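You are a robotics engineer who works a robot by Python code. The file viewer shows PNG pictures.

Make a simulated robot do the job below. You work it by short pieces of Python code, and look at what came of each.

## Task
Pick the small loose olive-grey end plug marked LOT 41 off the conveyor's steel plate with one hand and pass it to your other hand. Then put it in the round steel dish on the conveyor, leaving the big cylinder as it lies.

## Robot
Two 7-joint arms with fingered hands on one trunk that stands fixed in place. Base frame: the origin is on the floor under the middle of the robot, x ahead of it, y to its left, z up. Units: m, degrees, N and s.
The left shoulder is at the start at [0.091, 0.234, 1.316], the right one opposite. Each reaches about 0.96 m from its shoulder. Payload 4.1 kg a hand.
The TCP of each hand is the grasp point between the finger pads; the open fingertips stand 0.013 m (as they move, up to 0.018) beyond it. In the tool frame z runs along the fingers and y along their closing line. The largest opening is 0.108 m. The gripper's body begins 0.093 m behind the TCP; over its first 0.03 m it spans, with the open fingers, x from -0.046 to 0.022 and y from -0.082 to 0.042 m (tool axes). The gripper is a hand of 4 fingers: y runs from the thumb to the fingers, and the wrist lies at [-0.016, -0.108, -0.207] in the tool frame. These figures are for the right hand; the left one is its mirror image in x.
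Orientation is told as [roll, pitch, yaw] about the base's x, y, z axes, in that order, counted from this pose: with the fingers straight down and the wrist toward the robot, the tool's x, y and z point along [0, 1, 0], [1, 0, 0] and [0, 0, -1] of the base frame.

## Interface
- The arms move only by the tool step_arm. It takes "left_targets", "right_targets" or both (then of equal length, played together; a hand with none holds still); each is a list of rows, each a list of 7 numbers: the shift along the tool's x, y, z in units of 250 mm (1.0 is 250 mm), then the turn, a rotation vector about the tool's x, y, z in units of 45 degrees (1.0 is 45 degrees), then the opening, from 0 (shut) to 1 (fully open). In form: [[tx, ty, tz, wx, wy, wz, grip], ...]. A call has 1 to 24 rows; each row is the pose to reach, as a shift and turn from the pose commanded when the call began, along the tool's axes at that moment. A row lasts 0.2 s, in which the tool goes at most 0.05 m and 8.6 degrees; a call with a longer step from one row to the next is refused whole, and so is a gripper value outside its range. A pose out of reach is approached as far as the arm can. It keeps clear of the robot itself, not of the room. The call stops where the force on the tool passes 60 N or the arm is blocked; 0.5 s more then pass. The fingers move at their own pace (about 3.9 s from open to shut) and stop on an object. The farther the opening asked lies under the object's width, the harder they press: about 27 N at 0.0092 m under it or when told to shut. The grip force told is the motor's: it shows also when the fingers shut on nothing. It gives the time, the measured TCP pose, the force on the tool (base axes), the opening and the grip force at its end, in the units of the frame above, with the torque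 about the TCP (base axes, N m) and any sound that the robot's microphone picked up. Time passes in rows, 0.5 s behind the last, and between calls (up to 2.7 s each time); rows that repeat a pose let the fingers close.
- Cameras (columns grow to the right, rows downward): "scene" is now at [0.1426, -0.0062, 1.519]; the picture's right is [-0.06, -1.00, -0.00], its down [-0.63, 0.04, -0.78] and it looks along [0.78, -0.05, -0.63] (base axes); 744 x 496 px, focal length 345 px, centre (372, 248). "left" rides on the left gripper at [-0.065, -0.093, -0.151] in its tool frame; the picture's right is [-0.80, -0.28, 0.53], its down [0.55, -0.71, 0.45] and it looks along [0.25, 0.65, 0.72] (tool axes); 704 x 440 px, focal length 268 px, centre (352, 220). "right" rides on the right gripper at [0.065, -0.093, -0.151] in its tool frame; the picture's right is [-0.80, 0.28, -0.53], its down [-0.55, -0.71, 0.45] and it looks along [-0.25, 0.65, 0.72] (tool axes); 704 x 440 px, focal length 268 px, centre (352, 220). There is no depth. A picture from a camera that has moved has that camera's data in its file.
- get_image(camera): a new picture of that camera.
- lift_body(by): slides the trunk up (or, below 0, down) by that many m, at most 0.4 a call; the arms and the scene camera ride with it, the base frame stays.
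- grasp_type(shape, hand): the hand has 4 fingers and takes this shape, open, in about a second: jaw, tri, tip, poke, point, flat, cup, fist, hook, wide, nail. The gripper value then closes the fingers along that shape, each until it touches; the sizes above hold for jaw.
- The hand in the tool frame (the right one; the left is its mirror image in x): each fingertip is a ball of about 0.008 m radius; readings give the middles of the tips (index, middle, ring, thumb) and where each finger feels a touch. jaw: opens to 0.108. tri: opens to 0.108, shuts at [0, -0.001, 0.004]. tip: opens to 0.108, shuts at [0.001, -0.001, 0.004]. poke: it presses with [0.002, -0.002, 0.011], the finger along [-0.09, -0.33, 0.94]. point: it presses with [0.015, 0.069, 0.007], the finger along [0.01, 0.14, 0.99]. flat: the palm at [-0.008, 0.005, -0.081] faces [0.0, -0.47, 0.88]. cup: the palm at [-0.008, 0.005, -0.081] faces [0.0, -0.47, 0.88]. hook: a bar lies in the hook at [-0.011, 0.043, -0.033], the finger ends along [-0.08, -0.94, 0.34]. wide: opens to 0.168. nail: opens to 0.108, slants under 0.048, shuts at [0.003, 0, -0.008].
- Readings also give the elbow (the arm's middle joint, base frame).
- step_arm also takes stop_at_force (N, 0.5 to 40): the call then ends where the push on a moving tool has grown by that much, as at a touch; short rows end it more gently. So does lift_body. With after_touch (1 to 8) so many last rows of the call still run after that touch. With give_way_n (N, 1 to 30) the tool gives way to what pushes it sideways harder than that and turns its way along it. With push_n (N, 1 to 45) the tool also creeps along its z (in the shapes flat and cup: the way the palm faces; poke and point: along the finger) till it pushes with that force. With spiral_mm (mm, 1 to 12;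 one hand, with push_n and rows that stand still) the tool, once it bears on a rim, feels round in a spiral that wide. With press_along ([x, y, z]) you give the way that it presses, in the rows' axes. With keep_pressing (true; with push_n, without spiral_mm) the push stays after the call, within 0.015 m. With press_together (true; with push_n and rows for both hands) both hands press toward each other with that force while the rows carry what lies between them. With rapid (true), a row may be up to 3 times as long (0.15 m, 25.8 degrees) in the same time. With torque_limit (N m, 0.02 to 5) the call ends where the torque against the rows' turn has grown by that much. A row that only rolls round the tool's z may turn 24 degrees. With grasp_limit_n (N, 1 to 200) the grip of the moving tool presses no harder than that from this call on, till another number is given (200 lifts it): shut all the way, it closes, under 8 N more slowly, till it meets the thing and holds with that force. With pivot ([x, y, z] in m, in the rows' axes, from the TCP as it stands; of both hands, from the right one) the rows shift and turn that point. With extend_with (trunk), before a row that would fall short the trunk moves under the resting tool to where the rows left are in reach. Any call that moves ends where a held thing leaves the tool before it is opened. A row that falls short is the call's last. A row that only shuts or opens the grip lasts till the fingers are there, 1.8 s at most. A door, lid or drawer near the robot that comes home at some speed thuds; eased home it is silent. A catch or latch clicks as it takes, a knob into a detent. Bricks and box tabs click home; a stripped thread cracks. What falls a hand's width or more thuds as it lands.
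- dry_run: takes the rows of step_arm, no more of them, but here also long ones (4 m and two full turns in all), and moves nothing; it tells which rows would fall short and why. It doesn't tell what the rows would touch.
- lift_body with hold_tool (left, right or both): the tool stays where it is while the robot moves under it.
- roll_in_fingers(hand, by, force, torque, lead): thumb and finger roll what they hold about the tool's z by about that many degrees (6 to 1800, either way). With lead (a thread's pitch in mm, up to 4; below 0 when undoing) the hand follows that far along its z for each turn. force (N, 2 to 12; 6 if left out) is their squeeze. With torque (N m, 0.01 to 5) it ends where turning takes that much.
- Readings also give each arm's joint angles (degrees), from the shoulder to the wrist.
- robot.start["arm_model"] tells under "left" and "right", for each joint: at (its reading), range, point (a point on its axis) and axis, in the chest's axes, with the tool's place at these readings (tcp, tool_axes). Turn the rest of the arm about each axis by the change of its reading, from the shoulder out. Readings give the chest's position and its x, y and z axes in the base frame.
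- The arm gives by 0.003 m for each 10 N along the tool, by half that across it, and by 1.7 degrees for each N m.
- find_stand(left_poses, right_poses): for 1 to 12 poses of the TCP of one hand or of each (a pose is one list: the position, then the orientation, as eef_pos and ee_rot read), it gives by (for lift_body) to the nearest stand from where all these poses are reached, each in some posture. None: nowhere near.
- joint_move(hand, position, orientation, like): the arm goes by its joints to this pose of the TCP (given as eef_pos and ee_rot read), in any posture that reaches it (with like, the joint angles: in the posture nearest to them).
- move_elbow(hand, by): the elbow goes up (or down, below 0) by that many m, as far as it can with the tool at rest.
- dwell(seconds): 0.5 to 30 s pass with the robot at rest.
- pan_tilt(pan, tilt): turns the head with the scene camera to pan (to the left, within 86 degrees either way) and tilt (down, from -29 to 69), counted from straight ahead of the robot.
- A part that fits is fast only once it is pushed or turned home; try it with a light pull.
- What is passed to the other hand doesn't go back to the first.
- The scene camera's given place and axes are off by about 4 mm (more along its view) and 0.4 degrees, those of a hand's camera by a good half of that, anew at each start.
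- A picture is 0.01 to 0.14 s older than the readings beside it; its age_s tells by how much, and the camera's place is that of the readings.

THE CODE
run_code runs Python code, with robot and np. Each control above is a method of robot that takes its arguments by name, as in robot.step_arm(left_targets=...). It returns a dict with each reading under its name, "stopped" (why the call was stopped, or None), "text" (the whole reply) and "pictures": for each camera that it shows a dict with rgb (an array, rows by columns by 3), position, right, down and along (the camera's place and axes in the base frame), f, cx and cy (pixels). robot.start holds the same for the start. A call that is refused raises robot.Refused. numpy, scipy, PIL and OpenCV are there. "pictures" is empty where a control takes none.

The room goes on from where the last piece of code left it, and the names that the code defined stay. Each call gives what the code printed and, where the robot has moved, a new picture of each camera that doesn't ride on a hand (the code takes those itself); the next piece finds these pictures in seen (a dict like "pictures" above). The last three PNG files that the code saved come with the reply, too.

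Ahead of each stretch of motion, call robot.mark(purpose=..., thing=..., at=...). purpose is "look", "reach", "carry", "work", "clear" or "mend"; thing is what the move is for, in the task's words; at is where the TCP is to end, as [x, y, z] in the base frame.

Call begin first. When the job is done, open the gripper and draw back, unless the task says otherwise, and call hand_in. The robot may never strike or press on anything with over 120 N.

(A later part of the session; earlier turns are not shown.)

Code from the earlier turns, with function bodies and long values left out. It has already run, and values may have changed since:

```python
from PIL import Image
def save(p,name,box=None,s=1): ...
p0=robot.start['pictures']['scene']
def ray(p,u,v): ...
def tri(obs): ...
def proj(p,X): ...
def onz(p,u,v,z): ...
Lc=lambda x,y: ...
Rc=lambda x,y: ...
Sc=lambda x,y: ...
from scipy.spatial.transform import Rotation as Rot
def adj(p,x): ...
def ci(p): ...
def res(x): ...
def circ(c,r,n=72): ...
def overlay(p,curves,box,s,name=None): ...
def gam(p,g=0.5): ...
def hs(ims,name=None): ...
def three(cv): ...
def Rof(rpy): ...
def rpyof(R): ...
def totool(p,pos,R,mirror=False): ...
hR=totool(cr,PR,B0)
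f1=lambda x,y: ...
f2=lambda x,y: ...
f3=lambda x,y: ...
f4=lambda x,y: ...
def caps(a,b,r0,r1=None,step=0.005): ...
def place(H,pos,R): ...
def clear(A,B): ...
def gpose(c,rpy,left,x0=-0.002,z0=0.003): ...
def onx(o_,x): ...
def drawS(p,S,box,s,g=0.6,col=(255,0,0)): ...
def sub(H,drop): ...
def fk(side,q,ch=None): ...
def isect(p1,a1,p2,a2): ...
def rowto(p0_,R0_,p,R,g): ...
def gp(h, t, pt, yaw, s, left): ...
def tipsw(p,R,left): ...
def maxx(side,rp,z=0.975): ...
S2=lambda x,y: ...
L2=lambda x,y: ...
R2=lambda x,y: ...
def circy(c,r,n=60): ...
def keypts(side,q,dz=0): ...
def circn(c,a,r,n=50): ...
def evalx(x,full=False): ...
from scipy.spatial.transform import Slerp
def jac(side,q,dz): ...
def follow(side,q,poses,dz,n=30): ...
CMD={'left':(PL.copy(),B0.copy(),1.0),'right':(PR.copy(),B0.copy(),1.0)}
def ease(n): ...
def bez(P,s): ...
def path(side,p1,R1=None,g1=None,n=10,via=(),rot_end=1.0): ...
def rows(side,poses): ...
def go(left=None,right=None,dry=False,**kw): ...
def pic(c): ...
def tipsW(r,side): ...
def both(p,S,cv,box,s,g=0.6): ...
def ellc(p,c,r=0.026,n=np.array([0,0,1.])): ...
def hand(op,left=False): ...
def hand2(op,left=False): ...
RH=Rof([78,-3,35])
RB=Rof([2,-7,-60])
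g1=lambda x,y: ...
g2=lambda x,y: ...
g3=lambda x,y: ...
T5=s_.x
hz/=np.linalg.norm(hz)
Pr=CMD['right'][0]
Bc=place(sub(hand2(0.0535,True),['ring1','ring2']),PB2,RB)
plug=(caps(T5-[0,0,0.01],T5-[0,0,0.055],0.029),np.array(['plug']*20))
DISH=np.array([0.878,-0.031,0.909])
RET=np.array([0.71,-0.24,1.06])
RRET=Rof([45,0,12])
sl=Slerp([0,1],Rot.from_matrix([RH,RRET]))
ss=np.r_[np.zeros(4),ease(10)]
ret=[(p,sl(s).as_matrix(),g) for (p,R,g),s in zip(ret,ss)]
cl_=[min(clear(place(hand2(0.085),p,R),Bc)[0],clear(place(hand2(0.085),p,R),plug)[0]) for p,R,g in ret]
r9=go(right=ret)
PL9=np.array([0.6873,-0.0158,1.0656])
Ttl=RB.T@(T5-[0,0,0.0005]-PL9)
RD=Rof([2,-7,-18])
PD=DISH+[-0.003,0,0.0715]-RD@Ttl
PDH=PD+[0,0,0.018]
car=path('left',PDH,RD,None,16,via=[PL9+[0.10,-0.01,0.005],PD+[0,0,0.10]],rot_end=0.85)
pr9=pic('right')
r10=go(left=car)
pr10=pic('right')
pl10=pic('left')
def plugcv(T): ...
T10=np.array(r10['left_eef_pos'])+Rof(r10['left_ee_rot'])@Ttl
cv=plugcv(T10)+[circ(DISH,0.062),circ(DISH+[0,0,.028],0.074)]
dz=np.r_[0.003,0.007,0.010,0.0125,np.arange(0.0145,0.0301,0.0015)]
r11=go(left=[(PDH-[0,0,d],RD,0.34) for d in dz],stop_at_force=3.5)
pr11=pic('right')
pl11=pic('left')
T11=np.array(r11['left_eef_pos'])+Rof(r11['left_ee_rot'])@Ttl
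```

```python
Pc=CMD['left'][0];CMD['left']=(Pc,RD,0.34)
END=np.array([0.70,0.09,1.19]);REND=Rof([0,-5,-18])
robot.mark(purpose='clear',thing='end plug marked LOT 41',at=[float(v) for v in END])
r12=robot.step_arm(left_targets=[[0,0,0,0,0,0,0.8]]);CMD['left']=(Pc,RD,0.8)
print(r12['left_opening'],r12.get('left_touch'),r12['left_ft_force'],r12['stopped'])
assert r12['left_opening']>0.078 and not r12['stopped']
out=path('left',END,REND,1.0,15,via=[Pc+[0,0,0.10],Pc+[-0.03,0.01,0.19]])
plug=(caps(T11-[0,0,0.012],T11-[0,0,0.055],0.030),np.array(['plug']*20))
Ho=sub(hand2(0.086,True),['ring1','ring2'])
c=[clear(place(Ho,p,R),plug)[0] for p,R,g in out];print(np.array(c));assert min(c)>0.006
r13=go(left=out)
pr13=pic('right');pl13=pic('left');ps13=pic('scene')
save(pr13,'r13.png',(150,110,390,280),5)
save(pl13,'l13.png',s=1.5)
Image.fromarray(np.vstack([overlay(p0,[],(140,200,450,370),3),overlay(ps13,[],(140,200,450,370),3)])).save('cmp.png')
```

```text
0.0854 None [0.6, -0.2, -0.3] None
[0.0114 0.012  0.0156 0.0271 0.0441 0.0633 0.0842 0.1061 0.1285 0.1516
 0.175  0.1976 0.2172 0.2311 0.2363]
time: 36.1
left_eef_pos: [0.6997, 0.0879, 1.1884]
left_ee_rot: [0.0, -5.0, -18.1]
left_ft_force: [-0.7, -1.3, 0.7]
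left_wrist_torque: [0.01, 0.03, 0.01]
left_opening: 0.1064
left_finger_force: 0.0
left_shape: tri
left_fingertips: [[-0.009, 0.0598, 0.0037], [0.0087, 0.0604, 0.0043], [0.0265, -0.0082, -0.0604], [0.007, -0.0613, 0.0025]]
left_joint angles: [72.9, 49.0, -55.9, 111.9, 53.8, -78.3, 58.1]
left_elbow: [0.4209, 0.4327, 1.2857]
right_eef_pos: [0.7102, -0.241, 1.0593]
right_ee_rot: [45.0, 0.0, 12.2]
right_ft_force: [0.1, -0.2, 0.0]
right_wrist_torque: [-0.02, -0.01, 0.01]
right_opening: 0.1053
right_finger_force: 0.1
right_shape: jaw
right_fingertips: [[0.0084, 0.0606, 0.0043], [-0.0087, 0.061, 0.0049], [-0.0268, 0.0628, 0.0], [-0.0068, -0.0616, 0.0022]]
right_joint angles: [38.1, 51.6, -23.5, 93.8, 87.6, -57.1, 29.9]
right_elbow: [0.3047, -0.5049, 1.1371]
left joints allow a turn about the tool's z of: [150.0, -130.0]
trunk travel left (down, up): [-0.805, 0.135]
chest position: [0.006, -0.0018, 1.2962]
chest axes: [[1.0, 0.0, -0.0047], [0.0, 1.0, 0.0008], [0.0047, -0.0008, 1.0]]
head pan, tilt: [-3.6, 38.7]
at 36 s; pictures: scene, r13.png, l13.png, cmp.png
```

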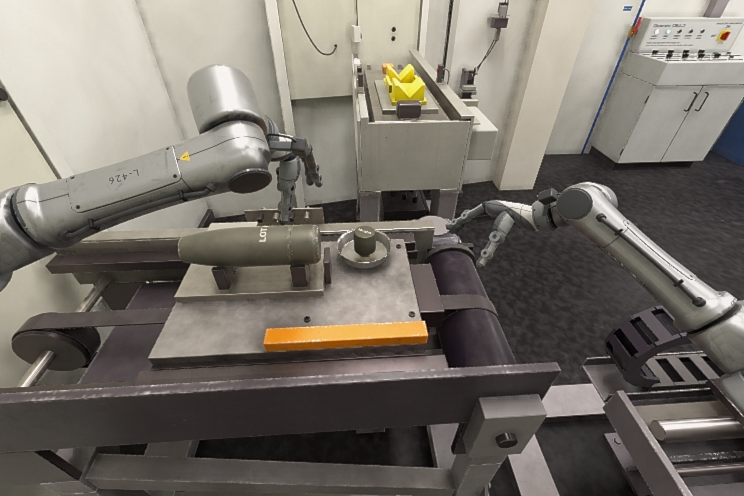

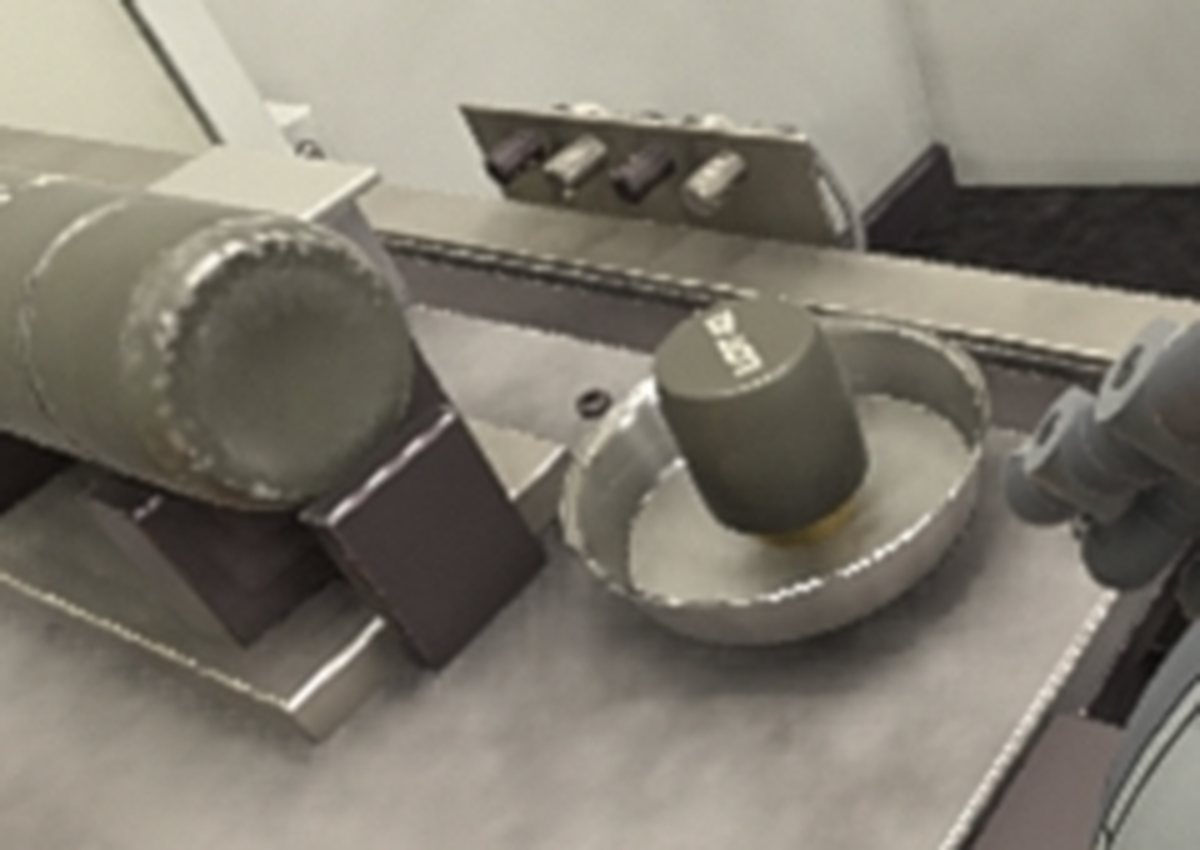

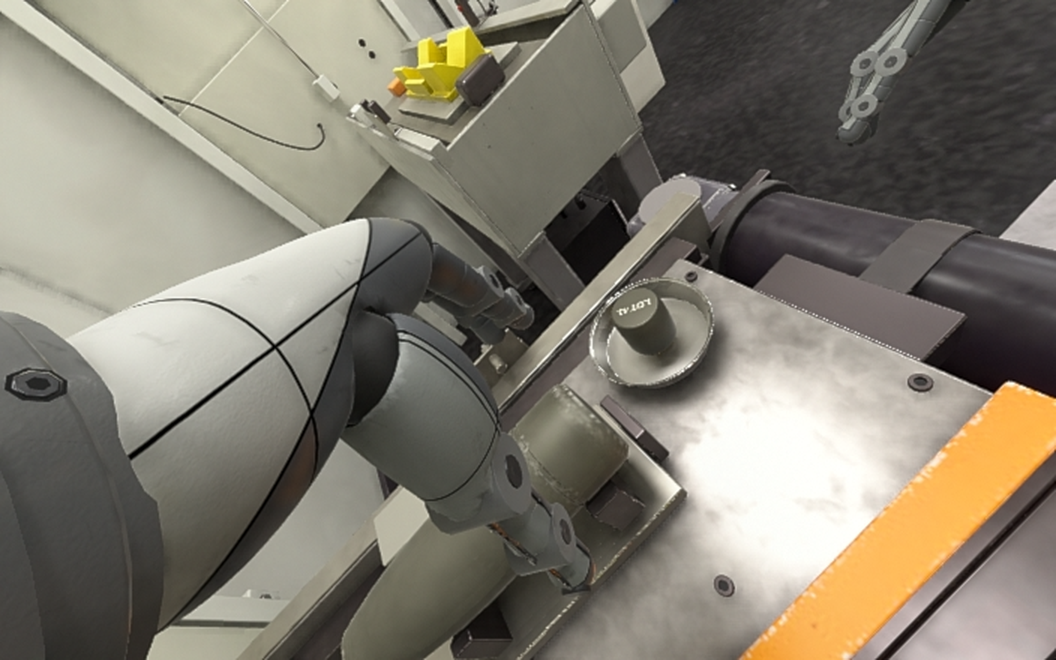

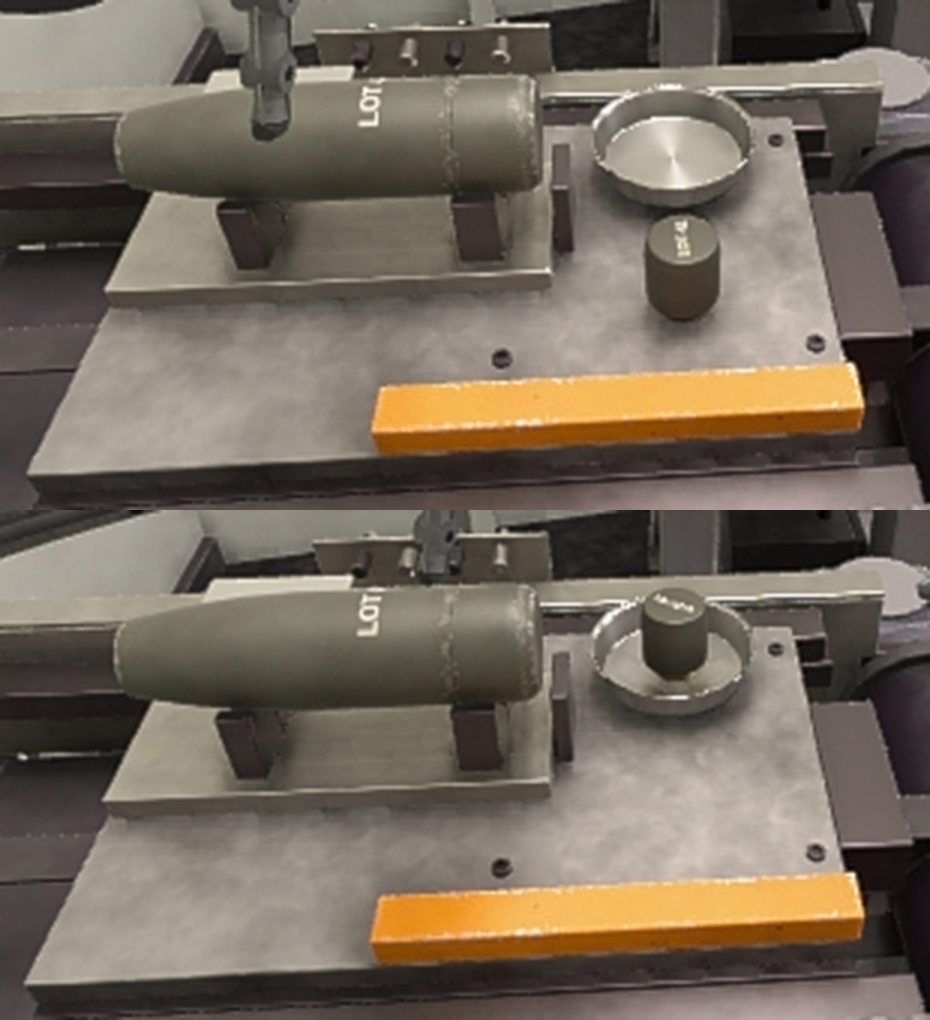

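Request:
hand_in()

```text
Handed in.
```

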